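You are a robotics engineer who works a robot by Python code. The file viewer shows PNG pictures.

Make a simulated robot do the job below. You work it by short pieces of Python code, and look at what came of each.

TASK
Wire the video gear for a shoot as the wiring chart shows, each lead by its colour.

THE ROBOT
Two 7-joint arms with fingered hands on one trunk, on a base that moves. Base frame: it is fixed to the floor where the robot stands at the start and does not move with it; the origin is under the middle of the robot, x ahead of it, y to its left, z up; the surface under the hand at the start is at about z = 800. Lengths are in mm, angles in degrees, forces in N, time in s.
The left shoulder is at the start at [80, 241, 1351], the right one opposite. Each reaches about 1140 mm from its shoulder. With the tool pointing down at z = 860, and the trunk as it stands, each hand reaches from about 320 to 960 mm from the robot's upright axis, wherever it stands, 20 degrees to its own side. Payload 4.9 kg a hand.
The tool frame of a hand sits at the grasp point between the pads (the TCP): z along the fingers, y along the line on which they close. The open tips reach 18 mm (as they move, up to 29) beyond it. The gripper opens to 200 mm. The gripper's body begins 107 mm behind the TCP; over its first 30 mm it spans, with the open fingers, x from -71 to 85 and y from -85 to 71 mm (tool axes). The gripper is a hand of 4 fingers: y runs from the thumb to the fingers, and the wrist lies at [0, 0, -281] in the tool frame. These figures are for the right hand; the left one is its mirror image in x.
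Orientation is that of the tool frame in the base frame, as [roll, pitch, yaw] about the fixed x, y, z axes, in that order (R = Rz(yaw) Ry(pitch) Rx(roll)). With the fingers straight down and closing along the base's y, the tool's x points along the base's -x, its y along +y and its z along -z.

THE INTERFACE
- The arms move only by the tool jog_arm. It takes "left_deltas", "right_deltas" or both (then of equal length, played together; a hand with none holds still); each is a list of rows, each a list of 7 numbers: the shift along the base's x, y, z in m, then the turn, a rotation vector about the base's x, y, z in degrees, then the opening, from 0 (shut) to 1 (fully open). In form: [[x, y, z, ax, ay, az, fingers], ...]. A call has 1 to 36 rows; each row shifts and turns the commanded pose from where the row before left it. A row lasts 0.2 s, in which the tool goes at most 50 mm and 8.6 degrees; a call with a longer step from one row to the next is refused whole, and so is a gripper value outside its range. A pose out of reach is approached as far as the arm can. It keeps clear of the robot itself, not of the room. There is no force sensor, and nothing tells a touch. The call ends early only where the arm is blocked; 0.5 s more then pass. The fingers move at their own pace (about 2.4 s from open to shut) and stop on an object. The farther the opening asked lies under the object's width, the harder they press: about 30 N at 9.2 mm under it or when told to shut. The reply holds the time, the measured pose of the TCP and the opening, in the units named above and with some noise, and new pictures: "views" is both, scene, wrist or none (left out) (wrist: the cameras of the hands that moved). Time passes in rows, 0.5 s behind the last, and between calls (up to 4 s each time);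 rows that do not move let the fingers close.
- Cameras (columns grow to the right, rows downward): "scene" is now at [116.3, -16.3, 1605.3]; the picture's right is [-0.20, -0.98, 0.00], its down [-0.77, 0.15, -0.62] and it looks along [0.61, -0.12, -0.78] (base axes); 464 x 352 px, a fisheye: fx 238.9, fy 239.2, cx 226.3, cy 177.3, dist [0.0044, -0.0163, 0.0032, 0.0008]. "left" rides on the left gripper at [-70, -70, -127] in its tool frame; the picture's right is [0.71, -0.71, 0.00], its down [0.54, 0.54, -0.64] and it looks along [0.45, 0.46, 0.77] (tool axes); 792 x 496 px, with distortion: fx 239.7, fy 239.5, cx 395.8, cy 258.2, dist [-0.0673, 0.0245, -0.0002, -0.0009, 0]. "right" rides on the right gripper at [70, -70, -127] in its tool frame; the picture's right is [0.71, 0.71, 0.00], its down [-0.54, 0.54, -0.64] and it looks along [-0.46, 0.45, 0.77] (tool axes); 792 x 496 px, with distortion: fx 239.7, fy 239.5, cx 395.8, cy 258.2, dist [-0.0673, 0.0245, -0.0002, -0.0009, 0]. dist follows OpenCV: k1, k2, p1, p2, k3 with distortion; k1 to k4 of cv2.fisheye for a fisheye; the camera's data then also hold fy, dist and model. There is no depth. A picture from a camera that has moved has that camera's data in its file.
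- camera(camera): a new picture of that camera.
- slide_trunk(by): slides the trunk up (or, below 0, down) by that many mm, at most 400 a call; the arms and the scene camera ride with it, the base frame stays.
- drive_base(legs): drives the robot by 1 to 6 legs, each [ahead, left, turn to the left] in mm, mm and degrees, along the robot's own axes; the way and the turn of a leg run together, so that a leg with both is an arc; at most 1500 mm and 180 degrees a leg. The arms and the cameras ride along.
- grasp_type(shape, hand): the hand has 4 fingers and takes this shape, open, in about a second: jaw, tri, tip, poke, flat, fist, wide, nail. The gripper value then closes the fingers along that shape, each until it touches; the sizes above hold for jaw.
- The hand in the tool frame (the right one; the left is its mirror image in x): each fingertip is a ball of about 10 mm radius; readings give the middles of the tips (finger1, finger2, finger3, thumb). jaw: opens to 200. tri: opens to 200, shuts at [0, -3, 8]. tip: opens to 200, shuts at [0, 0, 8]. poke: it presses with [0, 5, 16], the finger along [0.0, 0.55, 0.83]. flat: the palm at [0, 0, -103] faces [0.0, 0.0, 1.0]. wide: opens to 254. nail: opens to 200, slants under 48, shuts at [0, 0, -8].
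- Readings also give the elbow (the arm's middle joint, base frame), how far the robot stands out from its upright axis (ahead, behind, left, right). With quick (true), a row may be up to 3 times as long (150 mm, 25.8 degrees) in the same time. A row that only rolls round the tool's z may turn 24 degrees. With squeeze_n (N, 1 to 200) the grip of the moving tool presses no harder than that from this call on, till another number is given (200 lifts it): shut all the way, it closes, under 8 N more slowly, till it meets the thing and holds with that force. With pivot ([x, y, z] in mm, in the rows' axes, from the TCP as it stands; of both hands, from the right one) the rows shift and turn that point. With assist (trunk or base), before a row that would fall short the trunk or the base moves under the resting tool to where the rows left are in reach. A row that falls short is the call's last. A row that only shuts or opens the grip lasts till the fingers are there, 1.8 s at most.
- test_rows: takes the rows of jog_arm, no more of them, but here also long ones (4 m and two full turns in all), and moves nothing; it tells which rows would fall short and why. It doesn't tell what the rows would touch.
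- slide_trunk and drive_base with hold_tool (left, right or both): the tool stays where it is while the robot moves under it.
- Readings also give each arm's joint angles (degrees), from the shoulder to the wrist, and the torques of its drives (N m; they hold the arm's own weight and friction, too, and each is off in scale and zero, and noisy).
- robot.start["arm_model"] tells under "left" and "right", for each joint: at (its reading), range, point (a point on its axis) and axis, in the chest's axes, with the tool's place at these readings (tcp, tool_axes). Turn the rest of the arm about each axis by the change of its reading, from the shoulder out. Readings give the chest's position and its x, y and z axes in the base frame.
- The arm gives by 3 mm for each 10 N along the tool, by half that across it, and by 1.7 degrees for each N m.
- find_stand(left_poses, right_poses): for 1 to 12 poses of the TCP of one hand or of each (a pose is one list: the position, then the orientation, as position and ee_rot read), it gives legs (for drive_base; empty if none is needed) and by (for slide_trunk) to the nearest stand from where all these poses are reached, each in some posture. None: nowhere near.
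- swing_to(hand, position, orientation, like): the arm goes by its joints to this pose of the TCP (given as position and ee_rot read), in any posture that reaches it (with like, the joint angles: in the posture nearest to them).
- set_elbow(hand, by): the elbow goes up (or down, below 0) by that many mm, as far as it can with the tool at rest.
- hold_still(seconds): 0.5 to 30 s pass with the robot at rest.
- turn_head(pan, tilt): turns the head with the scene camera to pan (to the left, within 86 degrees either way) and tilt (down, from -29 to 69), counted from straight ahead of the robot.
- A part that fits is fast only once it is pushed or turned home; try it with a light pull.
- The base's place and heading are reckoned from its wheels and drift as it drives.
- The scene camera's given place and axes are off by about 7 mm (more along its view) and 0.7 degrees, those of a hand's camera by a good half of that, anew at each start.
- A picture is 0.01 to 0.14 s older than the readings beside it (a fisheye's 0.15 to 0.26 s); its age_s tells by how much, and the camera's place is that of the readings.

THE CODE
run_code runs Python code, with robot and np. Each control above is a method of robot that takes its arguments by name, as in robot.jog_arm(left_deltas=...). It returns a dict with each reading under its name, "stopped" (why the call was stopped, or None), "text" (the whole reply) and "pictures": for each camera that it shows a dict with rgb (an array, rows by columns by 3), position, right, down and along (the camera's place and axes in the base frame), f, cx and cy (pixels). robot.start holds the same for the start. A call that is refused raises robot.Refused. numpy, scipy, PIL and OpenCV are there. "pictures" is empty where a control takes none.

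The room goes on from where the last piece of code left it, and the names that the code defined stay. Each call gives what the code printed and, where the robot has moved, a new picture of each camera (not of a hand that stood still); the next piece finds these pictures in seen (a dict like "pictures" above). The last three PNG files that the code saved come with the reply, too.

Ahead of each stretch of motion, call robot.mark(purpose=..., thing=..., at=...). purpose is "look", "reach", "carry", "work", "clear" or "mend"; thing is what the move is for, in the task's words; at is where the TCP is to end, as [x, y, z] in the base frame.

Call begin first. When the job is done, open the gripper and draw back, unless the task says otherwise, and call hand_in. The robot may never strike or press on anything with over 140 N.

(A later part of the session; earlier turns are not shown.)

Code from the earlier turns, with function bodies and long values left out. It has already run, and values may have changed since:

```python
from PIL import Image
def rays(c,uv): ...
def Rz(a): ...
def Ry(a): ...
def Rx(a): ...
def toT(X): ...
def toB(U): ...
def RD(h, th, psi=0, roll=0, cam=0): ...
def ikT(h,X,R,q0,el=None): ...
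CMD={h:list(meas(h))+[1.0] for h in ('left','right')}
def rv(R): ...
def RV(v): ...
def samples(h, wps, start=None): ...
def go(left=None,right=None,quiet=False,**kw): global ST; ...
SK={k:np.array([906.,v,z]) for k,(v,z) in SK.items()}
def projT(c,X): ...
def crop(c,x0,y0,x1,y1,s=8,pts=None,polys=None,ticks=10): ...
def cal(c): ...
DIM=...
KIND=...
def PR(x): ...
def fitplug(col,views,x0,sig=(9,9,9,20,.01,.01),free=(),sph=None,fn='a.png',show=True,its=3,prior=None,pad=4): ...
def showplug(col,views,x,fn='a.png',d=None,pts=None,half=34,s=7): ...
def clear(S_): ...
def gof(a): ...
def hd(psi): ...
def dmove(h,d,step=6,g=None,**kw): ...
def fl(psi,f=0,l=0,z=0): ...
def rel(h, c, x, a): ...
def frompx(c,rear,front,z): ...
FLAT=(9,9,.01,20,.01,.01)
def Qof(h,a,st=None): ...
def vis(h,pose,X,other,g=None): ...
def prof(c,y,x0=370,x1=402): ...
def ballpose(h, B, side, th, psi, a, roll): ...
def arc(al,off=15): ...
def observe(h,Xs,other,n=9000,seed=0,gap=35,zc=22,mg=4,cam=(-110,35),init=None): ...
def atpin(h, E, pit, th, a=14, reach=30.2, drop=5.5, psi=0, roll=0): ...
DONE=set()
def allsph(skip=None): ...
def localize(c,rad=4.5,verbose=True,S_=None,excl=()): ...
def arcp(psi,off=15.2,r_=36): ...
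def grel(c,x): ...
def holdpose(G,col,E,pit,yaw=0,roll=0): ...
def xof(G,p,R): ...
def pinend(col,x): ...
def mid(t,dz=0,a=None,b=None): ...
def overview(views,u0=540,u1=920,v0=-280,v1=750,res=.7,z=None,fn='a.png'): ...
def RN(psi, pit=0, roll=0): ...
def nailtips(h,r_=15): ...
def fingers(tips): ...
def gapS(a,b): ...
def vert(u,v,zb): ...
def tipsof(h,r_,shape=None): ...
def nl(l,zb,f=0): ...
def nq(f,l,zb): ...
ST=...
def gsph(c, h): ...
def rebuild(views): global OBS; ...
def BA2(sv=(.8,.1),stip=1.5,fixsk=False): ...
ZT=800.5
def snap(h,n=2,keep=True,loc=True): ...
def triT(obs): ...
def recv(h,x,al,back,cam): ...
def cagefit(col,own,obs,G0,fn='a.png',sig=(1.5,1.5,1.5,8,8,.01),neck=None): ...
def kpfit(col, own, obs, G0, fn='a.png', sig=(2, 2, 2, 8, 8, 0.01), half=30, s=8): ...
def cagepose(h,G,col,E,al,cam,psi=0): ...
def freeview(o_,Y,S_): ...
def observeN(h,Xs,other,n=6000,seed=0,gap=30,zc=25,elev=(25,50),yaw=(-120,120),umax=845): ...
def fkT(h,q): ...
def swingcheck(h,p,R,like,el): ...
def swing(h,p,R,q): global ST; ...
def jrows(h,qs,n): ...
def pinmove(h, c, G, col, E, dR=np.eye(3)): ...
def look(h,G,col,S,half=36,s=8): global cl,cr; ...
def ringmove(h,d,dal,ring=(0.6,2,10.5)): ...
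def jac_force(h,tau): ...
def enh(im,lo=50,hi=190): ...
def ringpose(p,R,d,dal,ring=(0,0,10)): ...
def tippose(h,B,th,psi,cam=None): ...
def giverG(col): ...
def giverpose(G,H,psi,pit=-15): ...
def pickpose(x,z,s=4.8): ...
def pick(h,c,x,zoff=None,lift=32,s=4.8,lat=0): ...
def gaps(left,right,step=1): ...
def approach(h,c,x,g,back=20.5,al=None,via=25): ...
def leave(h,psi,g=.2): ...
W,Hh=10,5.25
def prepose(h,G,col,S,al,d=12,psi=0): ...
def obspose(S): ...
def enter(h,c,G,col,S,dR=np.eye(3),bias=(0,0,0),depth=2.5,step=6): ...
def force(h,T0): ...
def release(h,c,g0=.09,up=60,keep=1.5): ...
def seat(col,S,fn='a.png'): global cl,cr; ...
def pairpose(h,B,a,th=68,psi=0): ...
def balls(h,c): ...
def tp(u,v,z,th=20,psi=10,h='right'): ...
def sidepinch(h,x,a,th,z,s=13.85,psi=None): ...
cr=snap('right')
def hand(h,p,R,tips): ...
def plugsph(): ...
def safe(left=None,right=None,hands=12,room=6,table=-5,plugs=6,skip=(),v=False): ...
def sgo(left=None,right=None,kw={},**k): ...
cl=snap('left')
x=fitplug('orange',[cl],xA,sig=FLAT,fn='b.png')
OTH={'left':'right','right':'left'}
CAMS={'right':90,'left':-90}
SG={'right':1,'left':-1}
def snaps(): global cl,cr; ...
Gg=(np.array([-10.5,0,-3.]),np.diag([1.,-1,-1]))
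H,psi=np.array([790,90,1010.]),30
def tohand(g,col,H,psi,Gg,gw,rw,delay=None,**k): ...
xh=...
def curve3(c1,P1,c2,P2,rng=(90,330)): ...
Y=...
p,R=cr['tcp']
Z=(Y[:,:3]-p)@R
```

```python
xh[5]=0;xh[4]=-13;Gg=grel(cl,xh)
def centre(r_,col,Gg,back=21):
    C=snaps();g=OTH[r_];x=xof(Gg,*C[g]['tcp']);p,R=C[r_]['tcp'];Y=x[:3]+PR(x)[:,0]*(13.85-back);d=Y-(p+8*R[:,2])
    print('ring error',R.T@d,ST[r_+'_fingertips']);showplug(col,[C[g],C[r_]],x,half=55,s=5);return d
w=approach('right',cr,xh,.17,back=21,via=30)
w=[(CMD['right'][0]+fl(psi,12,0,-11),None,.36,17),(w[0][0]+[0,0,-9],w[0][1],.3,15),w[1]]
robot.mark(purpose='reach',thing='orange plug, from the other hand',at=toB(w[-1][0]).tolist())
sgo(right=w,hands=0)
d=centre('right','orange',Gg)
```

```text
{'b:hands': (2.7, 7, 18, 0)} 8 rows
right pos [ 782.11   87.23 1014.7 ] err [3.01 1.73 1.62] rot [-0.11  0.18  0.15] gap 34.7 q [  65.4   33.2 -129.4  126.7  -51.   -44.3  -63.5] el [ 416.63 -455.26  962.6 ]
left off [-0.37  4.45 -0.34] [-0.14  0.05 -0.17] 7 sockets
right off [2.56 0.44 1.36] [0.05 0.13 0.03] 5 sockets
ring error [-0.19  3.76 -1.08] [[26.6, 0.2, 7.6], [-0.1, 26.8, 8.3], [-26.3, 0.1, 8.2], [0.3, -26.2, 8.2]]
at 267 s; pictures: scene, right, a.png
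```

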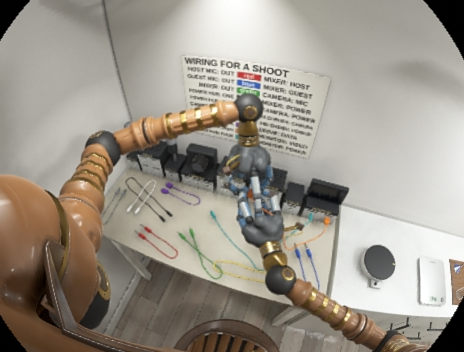

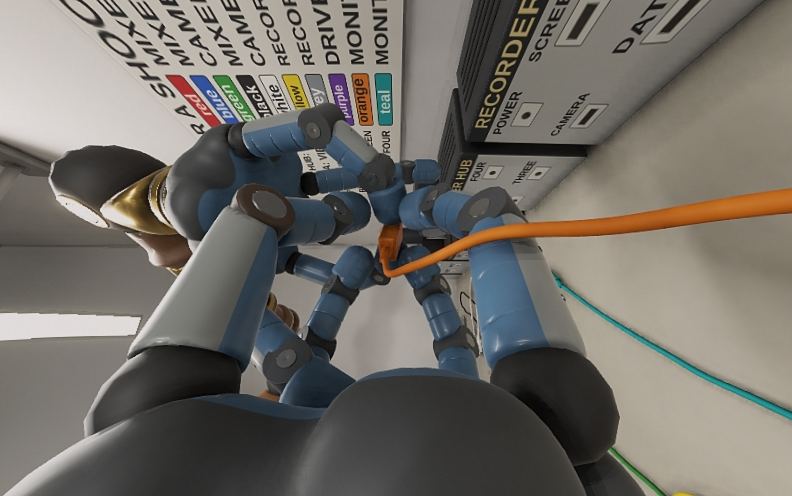

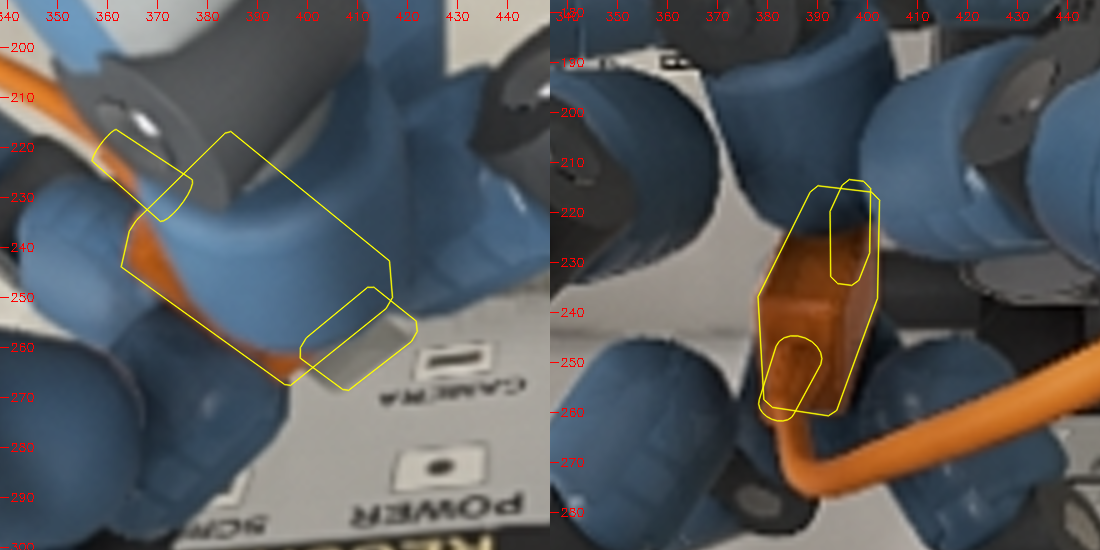

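```python
def take(r_,d,gnear,sq,psi):
    p,R,_=CMD[r_];d=d+np.clip(d,-1,1)*.8
    go(**{r_:[(p+d,R,gnear,3),(None,None,0)]},squeeze_n=sq,quiet=True);t=np.array(ST[r_+'_fingertips']);print('cage',t.tolist());return t
t=take('right',d,.135,5,psi)
assert np.ptp(np.hypot(t[:,0],t[:,1]))<5 and np.hypot(t[:,0],t[:,1]).mean()>16
def tosocket(r_,col,Sn,G,al,psi,rw=None,gw=None,d=12,hpsi=0,obs=None,**k):
    g=OTH[r_];S=SK[Sn];pe,Re_=prepose(r_,G,col,S,al,d,hpsi);pL,RL=obs or obspose(S);s_=SG[r_];cam=CAMS[r_]
    wl=leave(g,psi);robot.mark(purpose='clear',thing=col+' plug, handed over',at=toB(wl[-1][0]).tolist())
    go(**{g:wl},squeeze_n=200,quiet=True);print('cage',ST[r_+'_fingertips'])
    p0=CMD[g][0];pr0=CMD[r_][0];top_=max(pL[2]+60,p0[2]-20)
    wg=gw or [(p0+[-6,0,25],RN(psi-12*s_,-10),None,20),(np.r_[765,(p0[1]+pL[1])/2+20*s_,max(top_,1050)],RN(-55*s_,0),None,28),(pL+[0,15*s_,50],RN(-118*s_,0,4*s_),None,30),(pL,RL,None,18)]
    wr=(rw or [])+[(pe+[-22,0,30 if al>10 else 12],RD(r_,90-al-2,hpsi,0,cam),0,28,5),(pe,Re_,0,12,2)]
    for t in range(6):
        w={g:[(None,None,None)]*(2*t)+wg,r_:wr}
        try: safe(**w,**k);break
        except RuntimeError as e:
            if t==5 or 'hands' not in str(e): raise
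    robot.mark(purpose='carry',thing=col+' lead to '+LBL[Sn],at=toB(pe).tolist())
    go(**w);return look(r_,G,col,S,half=42,s=7)
LBL=dict(hmic='HOST MIC OUT',mHOST='MIXER HOST',mGUEST='MIXER GUEST',mPOWER='MIXER POWER',mOUT='MIXER OUT',gmic='GUEST MIC OUT',cMIC='CAMERA MIC',cPOWER='CAMERA POWER',cVIDEO='CAMERA VIDEO',ONE='POWER HUB ONE',TWO='POWER HUB TWO',THREE='POWER HUB THREE',FOUR='POWER HUB FOUR',rPOWER='RECORDER POWER',rSCREEN='RECORDER SCREEN',rCAMERA='RECORDER CAMERA',rDATA='RECORDER DATA',drive='DRIVE DATA',moPOWER='MONITOR POWER',moVIDEO='MONITOR VIDEO')
def Gcage(h,z=13.5): return (np.array([0,0,z]),RD(h,90,0,0,CAMS[h]).T)
Gc=Gcage('right');Sx=SK['rSCREEN']
x=tosocket('right','orange','rSCREEN',Gc,1,psi,rw=[((785,60,965),RD('right',88,20,0,90),0,20,4)])
T0=np.array(ST['right_joint torques'])
```

```text
cage [[18.7, 1.4, 8.3], [1.9, 18.2, 9.3], [-18.5, -1.2, 9.3], [-0.4, -19.2, 9.7]]
cage [[18.0, 2.1, 8.2], [1.0, 16.8, 9.2], [-17.3, -2.4, 7.9], [0.4, -17.8, 9.3]]
{} 22 rows
left pos [760.04 226.92 956.8 ] err [ 1.17 -2.    0.76] rot [-0.14 -0.02  0.1 ] gap 40.4 q [  65.3   80.9 -102.3  129.4   70.2  -81.2 -148.7] el [ 520.98  599.31 1275.9 ]
right pos [857.73  25.15 894.1 ] err [ 1.2   0.23 -0.56] rot [-0.29 -0.   -0.11] gap 14.7 q [  65.7   14.2 -124.4  102.2  -75.   -60.2  -50.3] el [ 360.   -329.49  910.4 ]
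left off [ 1.13 -2.23 -0.08] [ 0.08 -0.05 -0.02] 6 sockets
right off [ 1.89  0.06 -0.67] [-0.29  0.07 -0.13] 4 sockets
plug [871.91  24.95 893.73  -0.14  -1.07  -0.29] pin-socket [-10.11  -0.02  -0.72]
[[18.0, 2.1, 8.2], [1.0, 16.8, 9.2], [-17.3, -2.4, 7.9], [0.4, -17.8, 9.3]] [0.64, -0.04, 3.82, 15.31, -2.7, 0.44, -0.4]
at 280 s; pictures: scene, right, left, a.png
```

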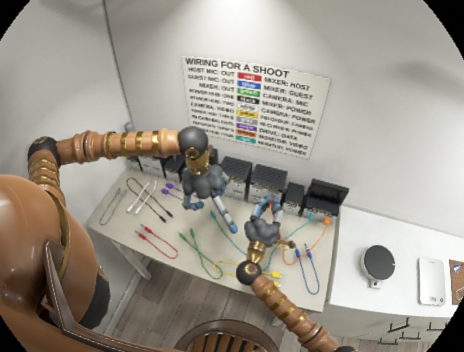

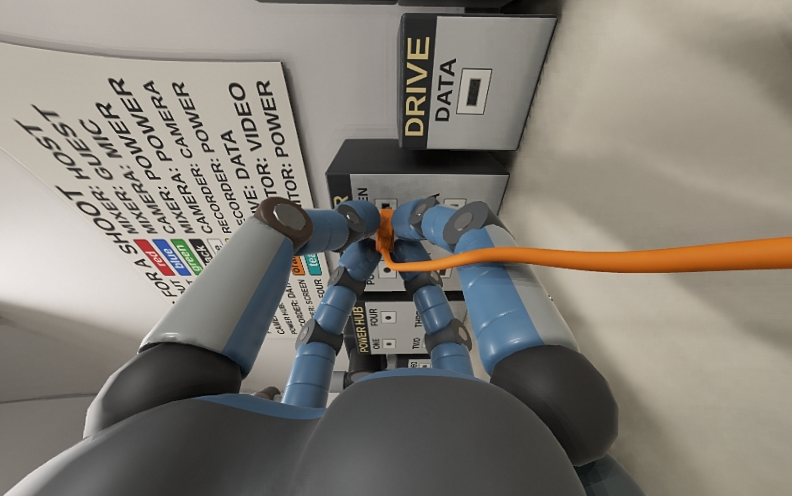

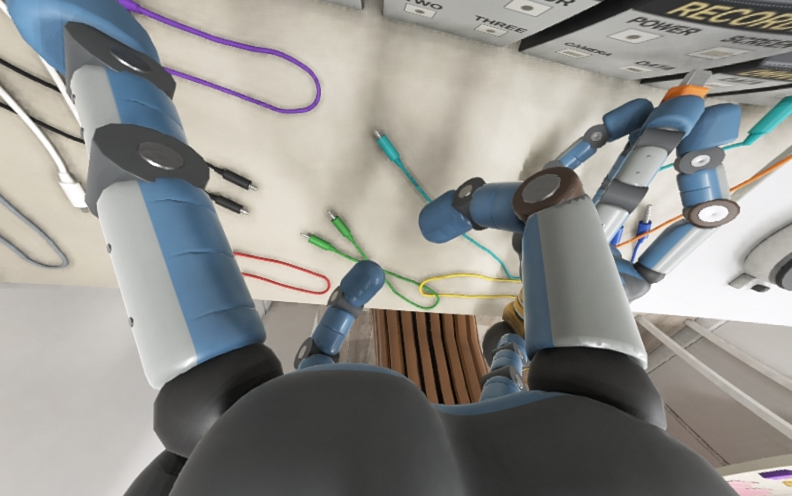

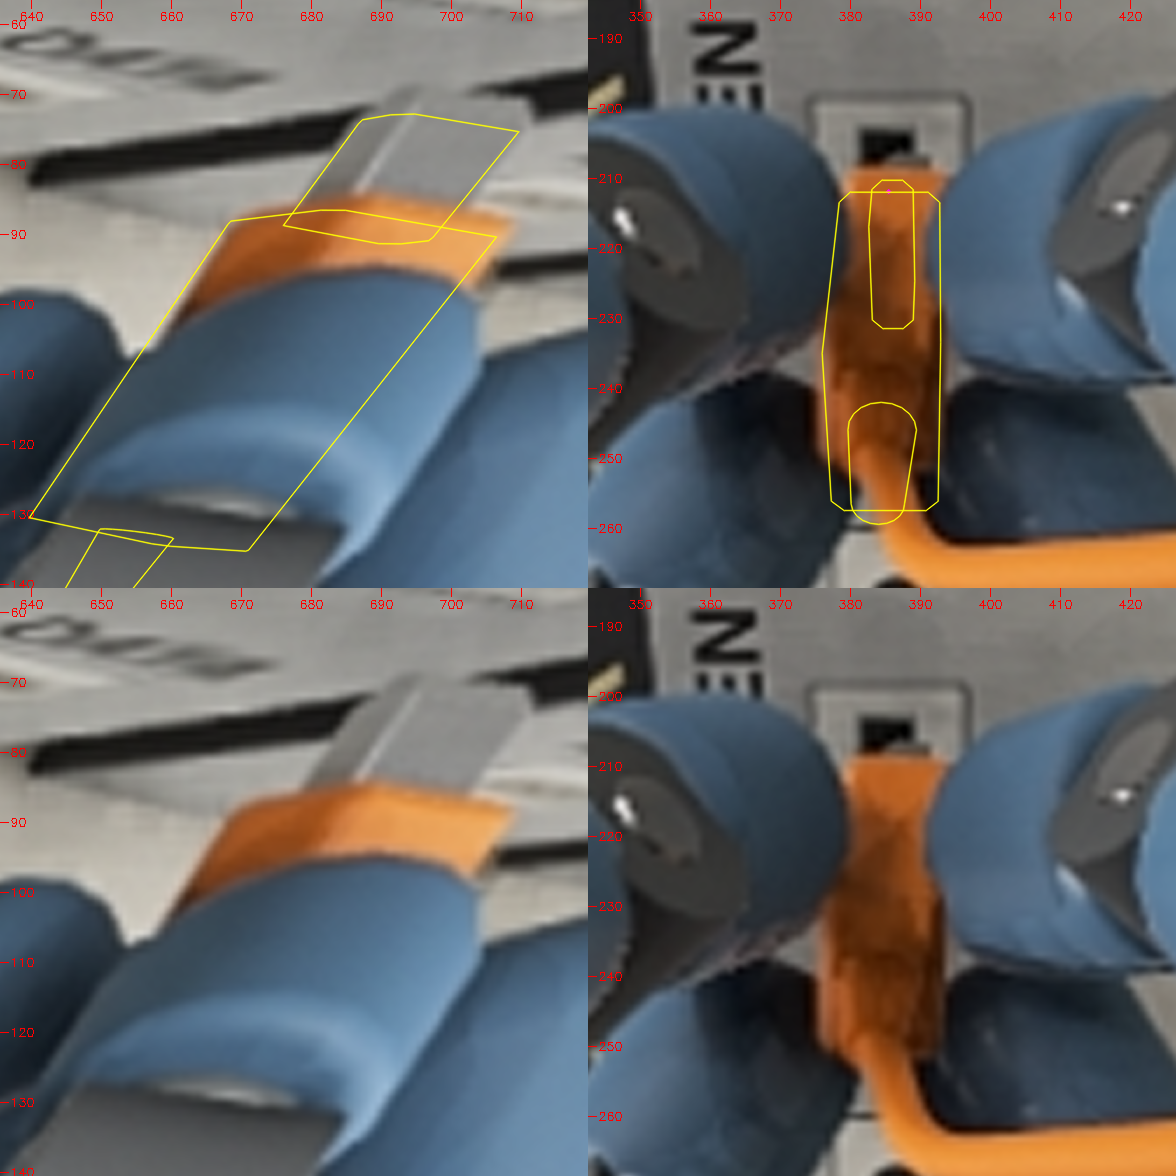

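```python
DIM['hdmi'].update(W=19.4,L=27.7);W=9.7
x1,G1=kpfit('orange',cr,[(cl,(8,7,2.25),(694,69.5),.7),(cl,(8,-7,2.25),(712,71.7),.8),(cl,(0,W,Hh),(688,84),.8),(cl,(0,-W,Hh),(709.5,88),.7),(cl,(0,W,-Hh),(669.5,87.5),.8),(cr,(0,-W,Hh),(379.3,208.8),.8),(cr,(0,-W,-Hh),(394,208.8),.8),(cr,(8,-7,0),(388,206.8),.5),(cr,(-27.7,W,-Hh),(392.5,252),.8),(cr,(-27.7,W,Hh),(376.5,251),1),(cr,(-27.7,-W,0),(384.7,229),.8)],Gc,sig=(3,3,3,8,8,8),half=40,s=8)
print(pinend('orange',x1)-Sx)
```

```text
res [ 0.6   0.43  0.36  0.42 -0.54  0.01  0.5  -0.36 -0.26 -0.22  0.51 -0.17  0.36  0.12  0.25  0.25 -0.15  0.5   0.15  0.48 -0.08 -0.18] plug [873.57  22.64 893.08   1.54  -3.66   1.28] 
 in hand: centre [ 2.08 -1.17 15.18] axis [ 1.09  5.26 99.86] pin end [ 2.32 -0.02 36.99] | pin at [895.36  23.23 891.68]
[-8.5  -1.69 -2.36]
at 280 s; pictures: a.png
```

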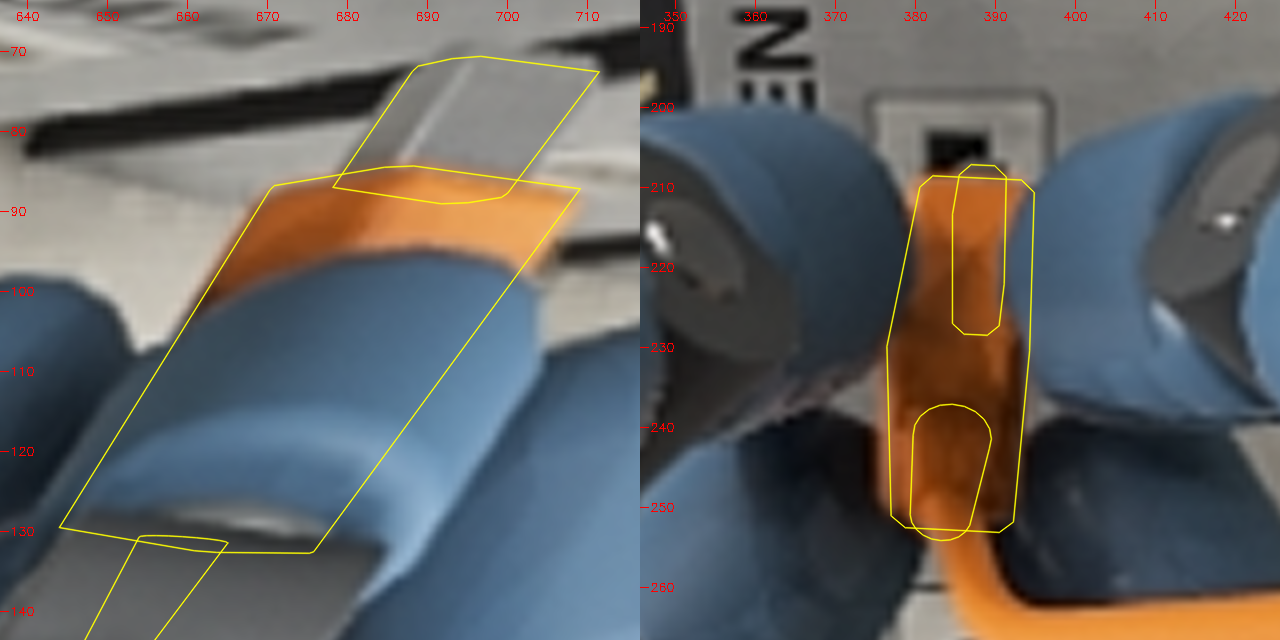

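```python
Gc=G1
robot.mark(purpose='work',thing='orange plug into RECORDER SCREEN',at=toB(CMD['right'][0]+[17,2,2]).tolist())
enter('right',cr,Gc,'orange',Sx,Ry(-2.5)@Rz(-1),depth=3.5)
cr=snap('right');e=pinend('orange',xof(Gc,*cr['tcp']))-Sx;print(e);force('right',T0)
if np.hypot(e[1],e[2])<1.5:
    p,R,g=CMD['right'];go(right=[(p+[8.5-e[0]+5,-e[1],-e[2]],R,None,2.5)],squeeze_n=10)
x=look('right',Gc,'orange',Sx,half=42,s=7);force('right',T0)
```

```text
right off [ 1.24  0.44 -0.74] [-0.04 -0.02 -0.05] 5 sockets
before entry [-3.64  0.44  0.48]
right off [-0.16  1.36 -0.73] [-0.    0.03 -0.08] 4 sockets
[ 2.1   0.91 -0.03]
force [ 0.2  2.6 -1.3]
right pos [875.89  29.84 895.4 ] err [-4.65  3.94 -0.05] rot [-0.22  0.08  0.08] gap 15.0 q [  63.9   10.8 -119.    98.3  -80.4  -56.4  -47.4] el [ 351.76 -304.82  913.2 ]
left off [ 0.63 -0.97  0.01] [-0.19 -0.1  -0.05] 5 sockets
right off [-5.23  3.44 -0.56] [-0.1   0.07  0.19] 4 sockets
plug [890.47  26.83 894.63   0.88  -1.15   1.44] pin-socket [8.45 2.25 0.16]
[[17.1, 3.1, 6.7], [2.0, 15.1, 7.0], [-13.6, -2.8, 7.0], [-0.2, -17.0, 8.9]] [5.11, 5.17, 9.9, 16.71, -2.63, -0.37, -0.31]
force [-10.7   3.7  -3.3]
at 283 s; pictures: scene, right, a.png
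```

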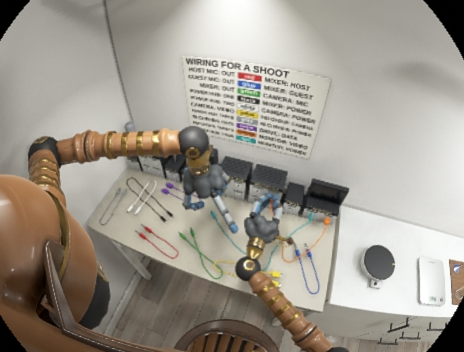

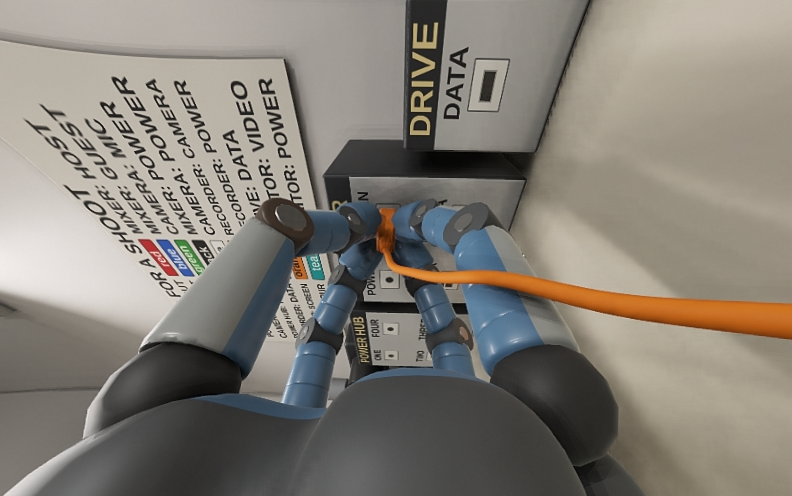

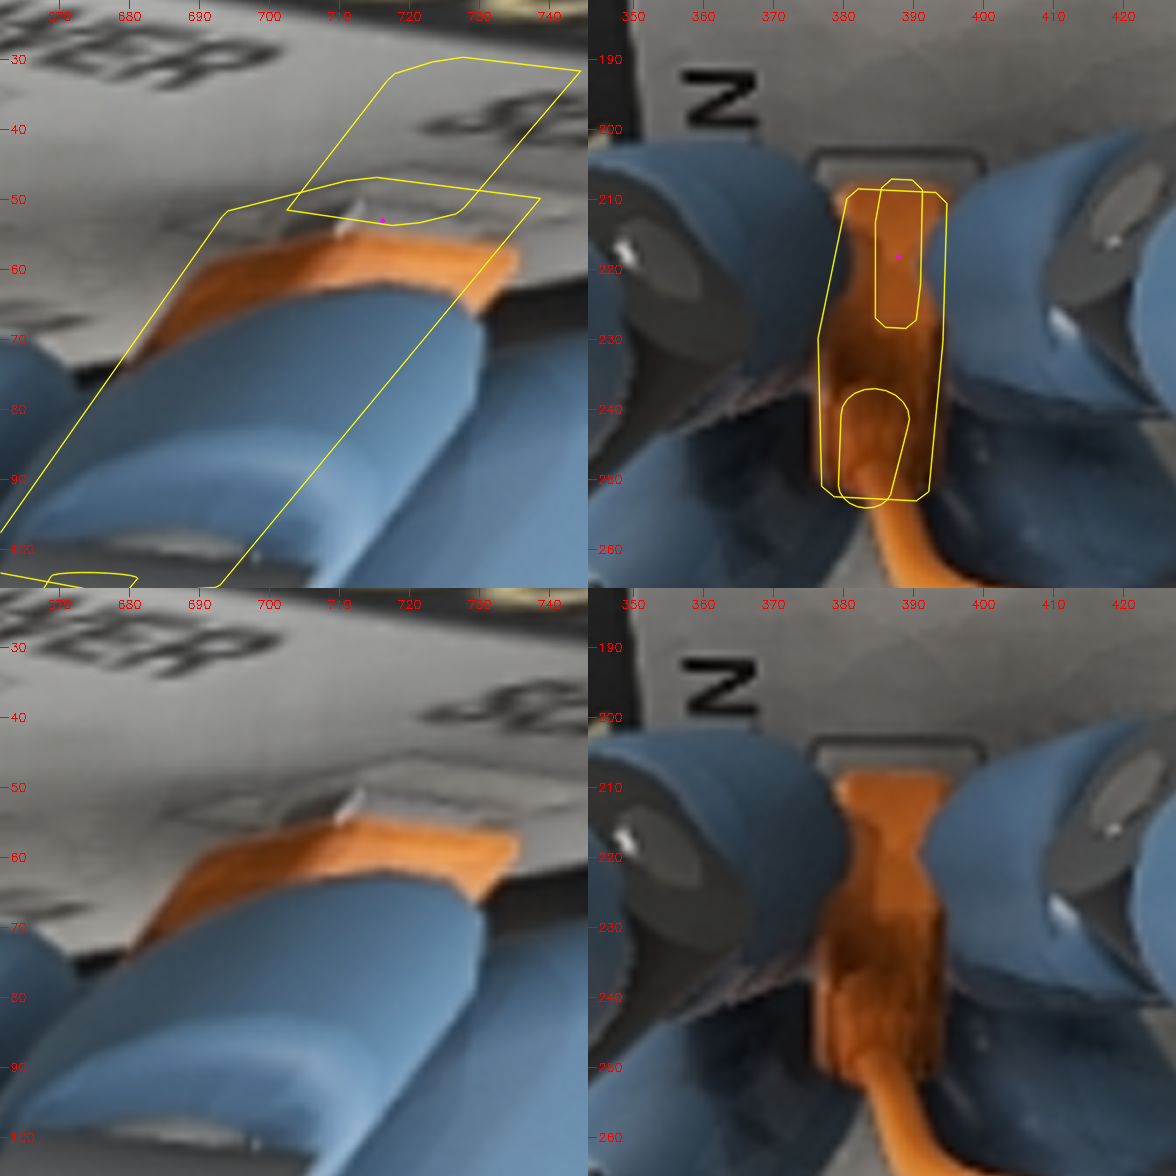

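```python
p,R,g=CMD['right'];go(right=[(p+[6,-3,0],R,None,2.3)],squeeze_n=14)
x=look('right',Gc,'orange',Sx,half=42,s=7);force('right',T0)
```

```text
right pos [878.76  29.34 896.  ] err [-7.79  6.44  0.55] rot [-0.12  0.01  0.41] gap 15.7 q [  63.7   10.7 -118.3   98.   -80.6  -55.6  -47.3] el [ 355.74 -304.07  913.7 ]
left off [ 0.41 -0.72  0.66] [-0.14 -0.02 -0.09] 5 sockets
right off [-8.28  6.46 -0.53] [-0.14 -0.02  0.31] 5 sockets
plug [893.42  26.88 894.69   0.99  -1.06   1.4 ] pin-socket [11.4   2.34  0.24]
[[16.7, 4.1, 6.8], [2.0, 15.1, 7.0], [-14.4, -2.5, 5.6], [0.2, -16.7, 8.2]] [7.51, 8.97, 13.8, 12.98, -1.81, -0.76, -0.34]
force [-21.3   4.6   1.8]
at 284 s; pictures: scene, a.png
```

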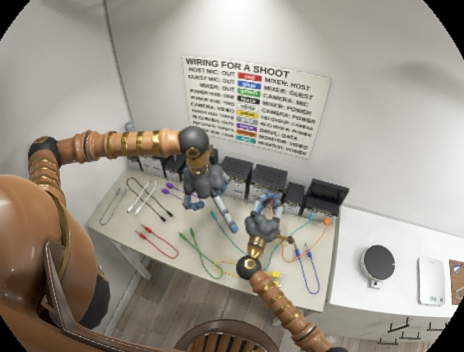

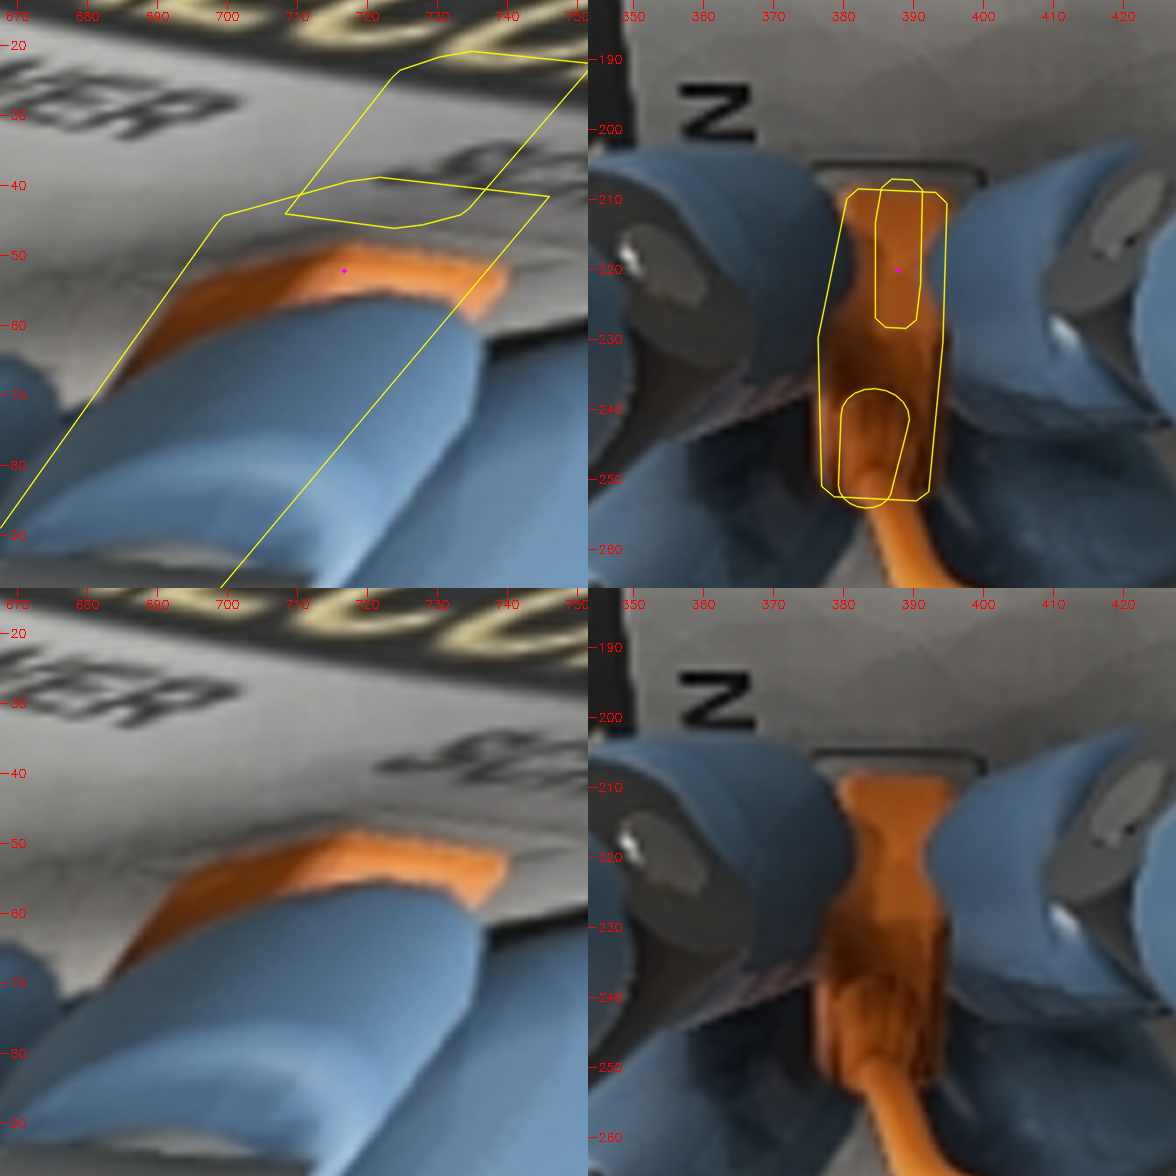

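```python
def release(h,c,free,g0=.09,up=60,keep=2.5,side=0,upper=False,roll=0):
    p,R,g=CMD[h];p0=c['tcp'][0]-np.array(free,float);w=[(p0+[keep,0,0],R,0,12),(p0+[keep-1,side,0],R,g0,10),(p0+[-3,side,0],R,g0+.02,10)]
    if upper: return w+[(p0+[-26,0,0],R,.26,12),(p0+[-52,0,-6 if roll else 3],Rx(roll)@R,.36,13,8),(p0+[-85,0,0 if roll else 15],Ry(6)@Rx(roll)@R,.4,18,8)]
    return w+[(*ringpose(p0,R,[-12,0,1],2),g0+.03,9,3),(*ringpose(p0,R,[-28,0,3],7),g0+.06,9,5),(*ringpose(p0,R,[-48,0,16],9),.24,14,5),(*ringpose(p0,R,[-62,0,up],7),.3,25,5)]
w=release('right',cr,(1,.3,-.7),.15,side=1.5,upper=True,roll=15)
robot.mark(purpose='clear',thing='orange plug in RECORDER SCREEN',at=toB(w[-1][0]).tolist())
sgo(right=w,kw=dict(squeeze_n=200),room=-3)
DONE.add('rSCREEN');seat('orange',Sx)
overview([cl,cr],u0=620,u1=920,v0=-130,v1=520,res=.5,fn='b.png');
```

```text
{'r:table': (9.6, 7, 12), 'r:rec': (6.1, 1, 18), 'b:hands': (21.9, 9, 36, 78)} 10 rows
right pos [793.32  28.79 896.1 ] err [ 1.05 -0.28  0.48] rot [-0.05  0.05 -0.05] gap 79.7 q [  63.7   18.7 -132.9  109.2  -69.6  -73.8  -37.8] el [ 372.92 -356.72  919.2 ]
left off [ 1.17 -1.48 -0.23] [-0.07 -0.06  0.  ] 7 sockets
right off [ 0.92 -0.61  0.34] [-0.11  0.05 -0.09] 5 sockets
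at 287 s; pictures: scene, right, a.png, b.png
```

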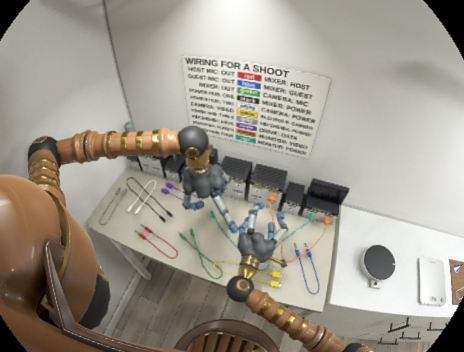

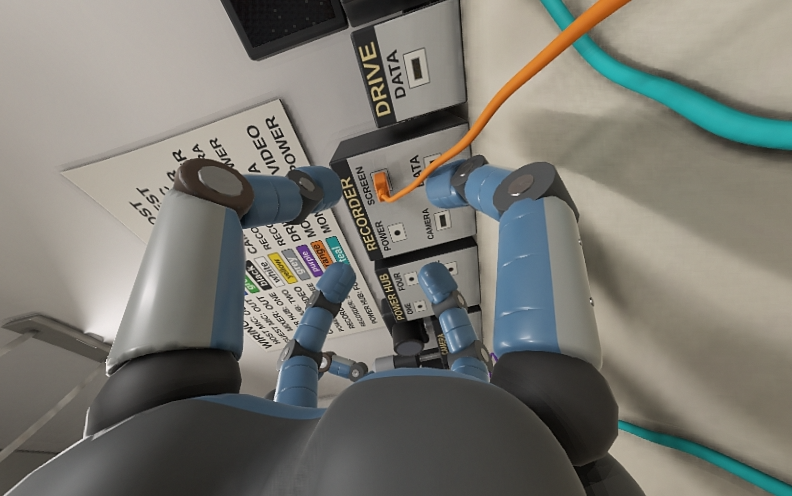

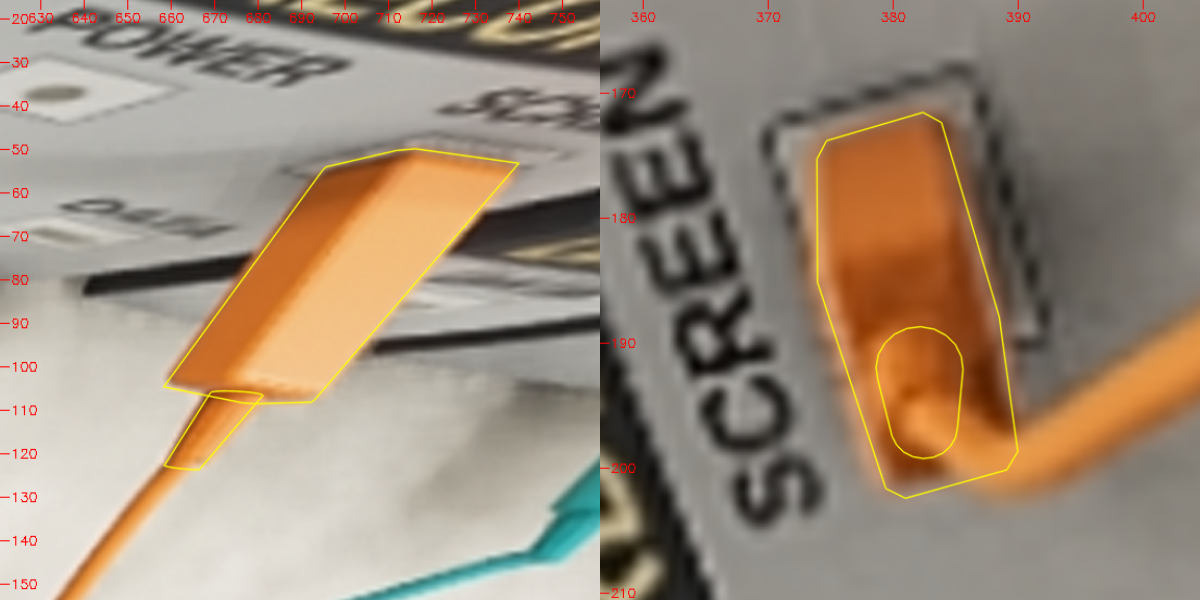

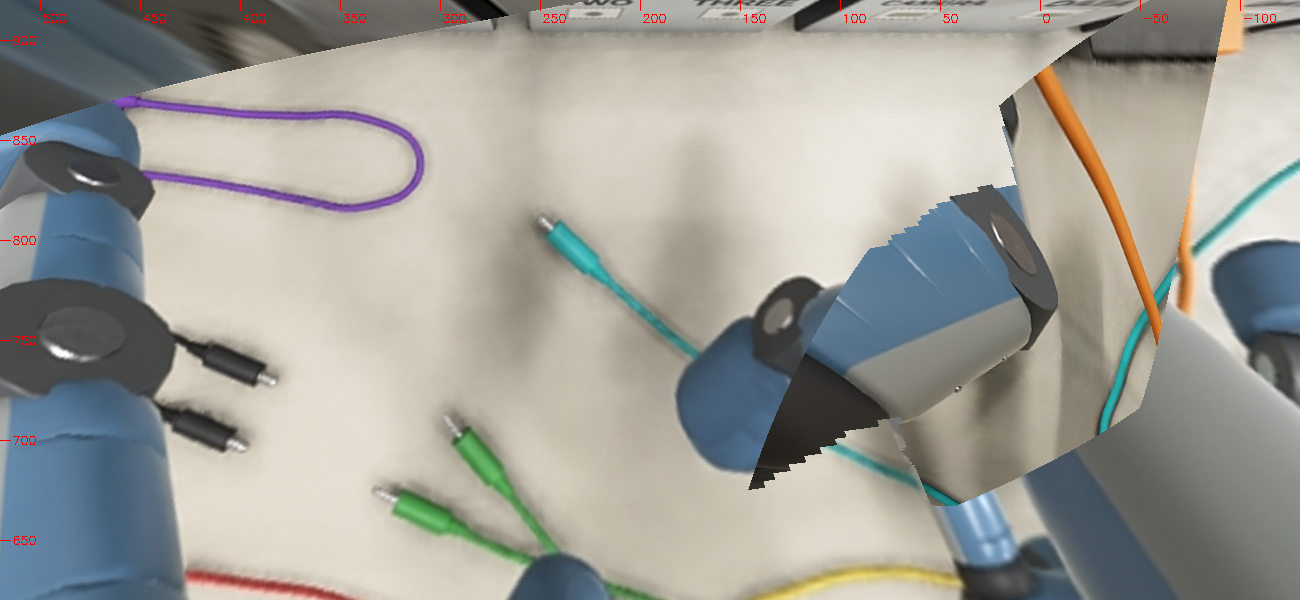

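```python
xA=fitplug('teal',[cl],np.array([797,235,ZT+5.5,45,0,0]),sig=FLAT,fn='a.png');print(xA)
def pickpose(x,z,s=4.8,psi=None): return np.r_[x[:2]+hd(x[3])[:2]*(13.85-s),z],RN(x[3] if psi is None else psi)
for ps in (-118,-112,62):
    pk,Rk=pickpose(xA,801,psi=ps);a=hand('left',pk,Rk,tipsof('left',21));print(ps,{k:(round(float(v[0])),v[1]) for k,v in clear(a).items() if v[0]<25})
    print(ikT('left',pk,Rk,ST['left_joint angles'],1200)[0])
for H,ps in (((780,190,1010),50),((780,190,1010),58)):
    G_=(np.array([9.05,0,-2.8]),np.diag([-1.,1,-1]));pg,Rg=giverpose(G_,H,ps);print(ikT('left',pg,Rg,ST['left_joint angles'],1280)[:2])
    pr,Rr=recv('right',np.r_[H,ps,-15,0],15,21,90)
    for b in (0,108): print('  ',[ikT('right',pr-b*Rr[:,2],Rr,ST['right_joint angles'],e)[0].round() for e in (960,1050)])
```

```text
[796.18 233.64 806.    46.66  -0.     0.  ]
-118 {'table': (-3, 18), 'cam': (23, 0), 'hub': (-8, 80), 'cambody': (22, 80)}
[  57.62   71.99 -111.83  107.58   65.53  -76.04 -151.06]
-112 {'table': (-3, 18), 'hub': (3, 80), 'cambody': (23, 80), 'lens': (20, 80)}
[  57.62   71.99 -111.83  107.58   65.53  -76.04 -145.06]
62 {'table': (-3, 18), 'cam': (23, 36), 'hub': (23, 30)}
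[  57.62   72.06 -111.88  107.61 -114.42   75.97 -151.03]
(array([  58.04,   80.92,  -93.29,  113.13,   94.8 ,  -86.67, -164.61]), np.float64(0.00010263985734169955))
   [array([  56.,   31., -117.,  119.,  -34.,  -25.,  -75.]), array([  40.,   50., -120.,  119.,  -49.,  -40.,  -44.])]
   [array([  88.,   33., -142.,  131.,  -28.,  -18.,  -88.]), array([  59.,   51., -135.,  131.,  -57.,  -38.,  -44.])]
(array([  59.49,   80.93,  -93.53,  114.59,   94.04,  -84.73, -156.81]), np.float64(9.786452522548951e-05))
   [array([  58.,   31., -114.,  118.,   -5.,  -14., -102.]), array([  44.,   50., -118.,  118.,  -50.,  -26.,  -43.])]
   [array([  89.,   33., -135.,  128.,   32.,  -12., -144.]), array([  65.,   51., -131.,  128.,  -56.,  -20.,  -43.])]
at 287 s; pictures: a.png
```

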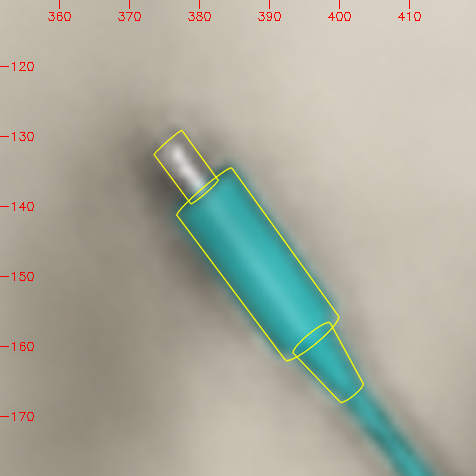

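```python
ps=58;pk,Rk=pickpose(xA,845,psi=ps)
wr_=[((765,20,935),RD('right',72,8,0,90),.4,22,6),((745,-40,965),RD('right',62,22,0,90),.4,25,6)]
wl_=[((742,245,1005),RN(-100),.11,18,8.4),(None,RN(-12),.11,45,22),(None,RN(28),.11,45,22),((770,243,945),RN(52),.11,25,8.4),(pk+[-4,0,40],Rk,.11,32,8.4),(pk,Rk,.11,20)]
robot.mark(purpose='reach',thing='teal plug',at=toB(pickpose(xA,802)[0]).tolist())
sgo(wl_,wr_)
cl=snap('left')
x=fitplug('teal',[cl],xA,sig=FLAT,fn='b.png');print(x)
```

```text
{'l:cam': (14.4, 18, 36), 'l:lens': (19.2, 15, 38), 'b:hands': (16.2, 3, 36, 48)} 19 rows
left pos [802.38 239.91 846.4 ] err [-0.   -0.32  1.4 ] rot [-0.  -0.  -0.2] gap 22.0 q [  61.6   65.9 -102.3  112.3   63.   -88.5   21.9] el [ 526.04  553.85 1160.1 ]
right pos [745.22 -40.21 965.  ] err [ 0.22 -0.21  0.  ] rot [ 0.08  0.2  -0.29] gap 80.0 q [  69.5   43.9 -129.6  142.3  -18.1  -72.7  -76.3] el [ 423.4  -523.82 1010.1 ]
left off [-0.21  0.51  1.34] [-0.04  0.01 -0.21] 6 sockets
[796.05 233.96 806.    46.1   -0.     0.  ]
at 292 s; pictures: scene, right, left, b.png
```

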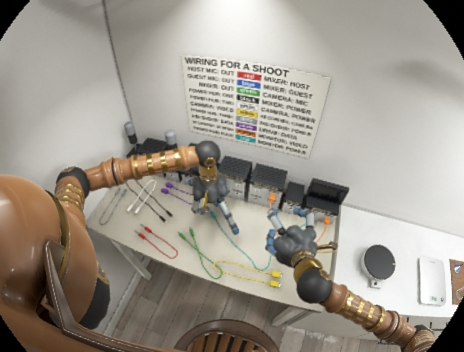

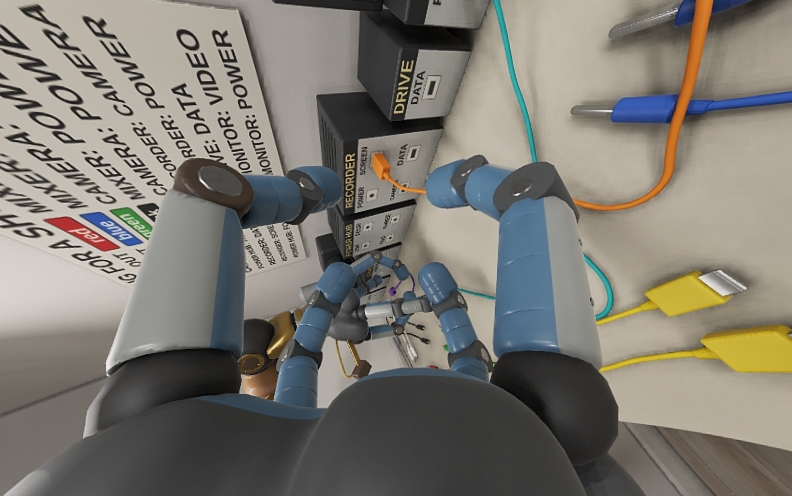

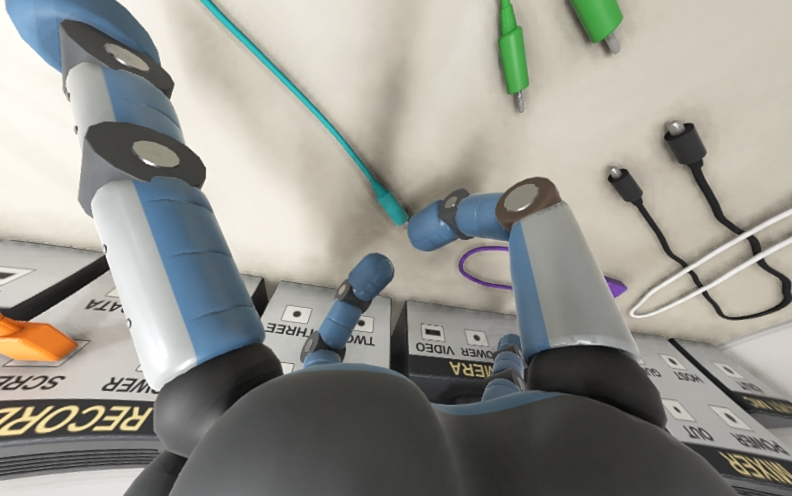

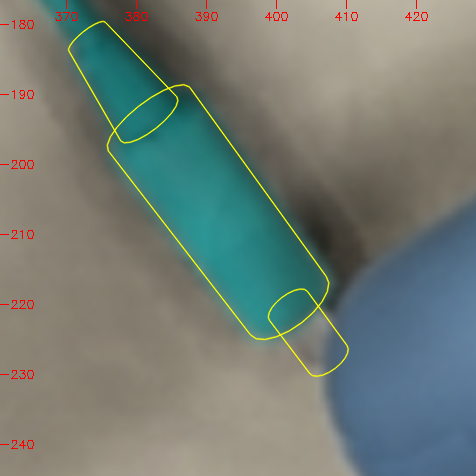

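```python
def pick(h,c,x,zoff=2.2,lift=32,s=4.8,lat=0,psi=None):
    pk,Rk=pickpose(x,801.7,s,psi);off=c['off'].copy();off[2]=zoff
    pk=pk+fl(x[3],0,lat)-off;Rk=RV(-rv(c['tcp'][1]@c['cmd'][1].T))@Rk
    go(**{h:[(pk+[0,0,14],Rk,None,16),(pk,Rk,None,5)]},quiet=True)
    go(**{h:[(None,None,0)]},squeeze_n=5,quiet=True)
    go(**{h:[(pk+[0,0,lift],None,0,8)]},quiet=True);print('gap',ST[h+'_finger_gap'],ST[h+'_fingertips'])
    t=np.array(ST[h+'_fingertips']);return t[1,1]-t[3,1]-20
gp=pick('left',cl,x,psi=ps);assert 4<gp<11
cl=snap('left');Gg=giverG('teal');x=fitplug('teal',[cl],xof(Gg,*cl['tcp']),sig=(3,1,.5,10,3,.01),fn='b.png');print(grel(cl,x))
assert abs(grel(cl,x)[1][1,0])<.15
H,psi=np.array([785,150,1015.]),32;p=CMD['left'][0]
xh=tohand('left','teal',H,psi,Gg,[(p+[-3,0,24],None,0,12),(p+[-25,-30,140],RN(52),0,30)],[],hands=10)
```

```text
gap 8.4 [[-122.4, -0.2, 3.5], [-0.4, 12.7, -8.6], [123.1, -0.1, 3.2], [0.4, -13.1, -7.9]]
left off [1.25 1.36 1.71] [-0.08  0.05 -0.47] 7 sockets
(array([-8.42,  0.27, -3.19]), array([[ 0.99,  0.13, -0.  ],
       [ 0.13, -0.99, -0.  ],
       [-0.  , -0.  , -1.  ]]))
{'b:hands': (1.5, 9, 0, 41)} 15 rows
{'b:hands': (2.3, 9, 0, 41)} 16 rows
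{'b:hands': (17.5, 10, 0, 45)} 17 rows
left pos [ 790.95  155.8  1012.7 ] err [-0.84  1.55  2.75] rot [-0.3  -0.07 -0.32] gap 6.2 q [ 50.8  73.  -85.4 111.   90.7 -99.5   2.8] el [ 602.57  520.41 1223.3 ]
right pos [ 710.35  105.69 1016.1 ] err [-3.06  0.43 -0.62] rot [-0.12  0.01 -0.13] gap 80.0 q [  63.4   33.3 -138.   130.4  -58.   -53.9  -61.7] el [ 416.43 -448.5   959.1 ]
left off [-0.68  1.51  0.67] [-0.24 -0.01 -0.37] 6 sockets
right off [-2.24  1.99 -1.17] [-0.06 -0.07 -0.1 ] 6 sockets
plug [ 784.29  152.51 1016.75   26.32   -9.82   -0.22] in giver [-8.85 -0.79 -3.96] 6.2
at 299 s; pictures: scene, right, left, b.png, a.png
```

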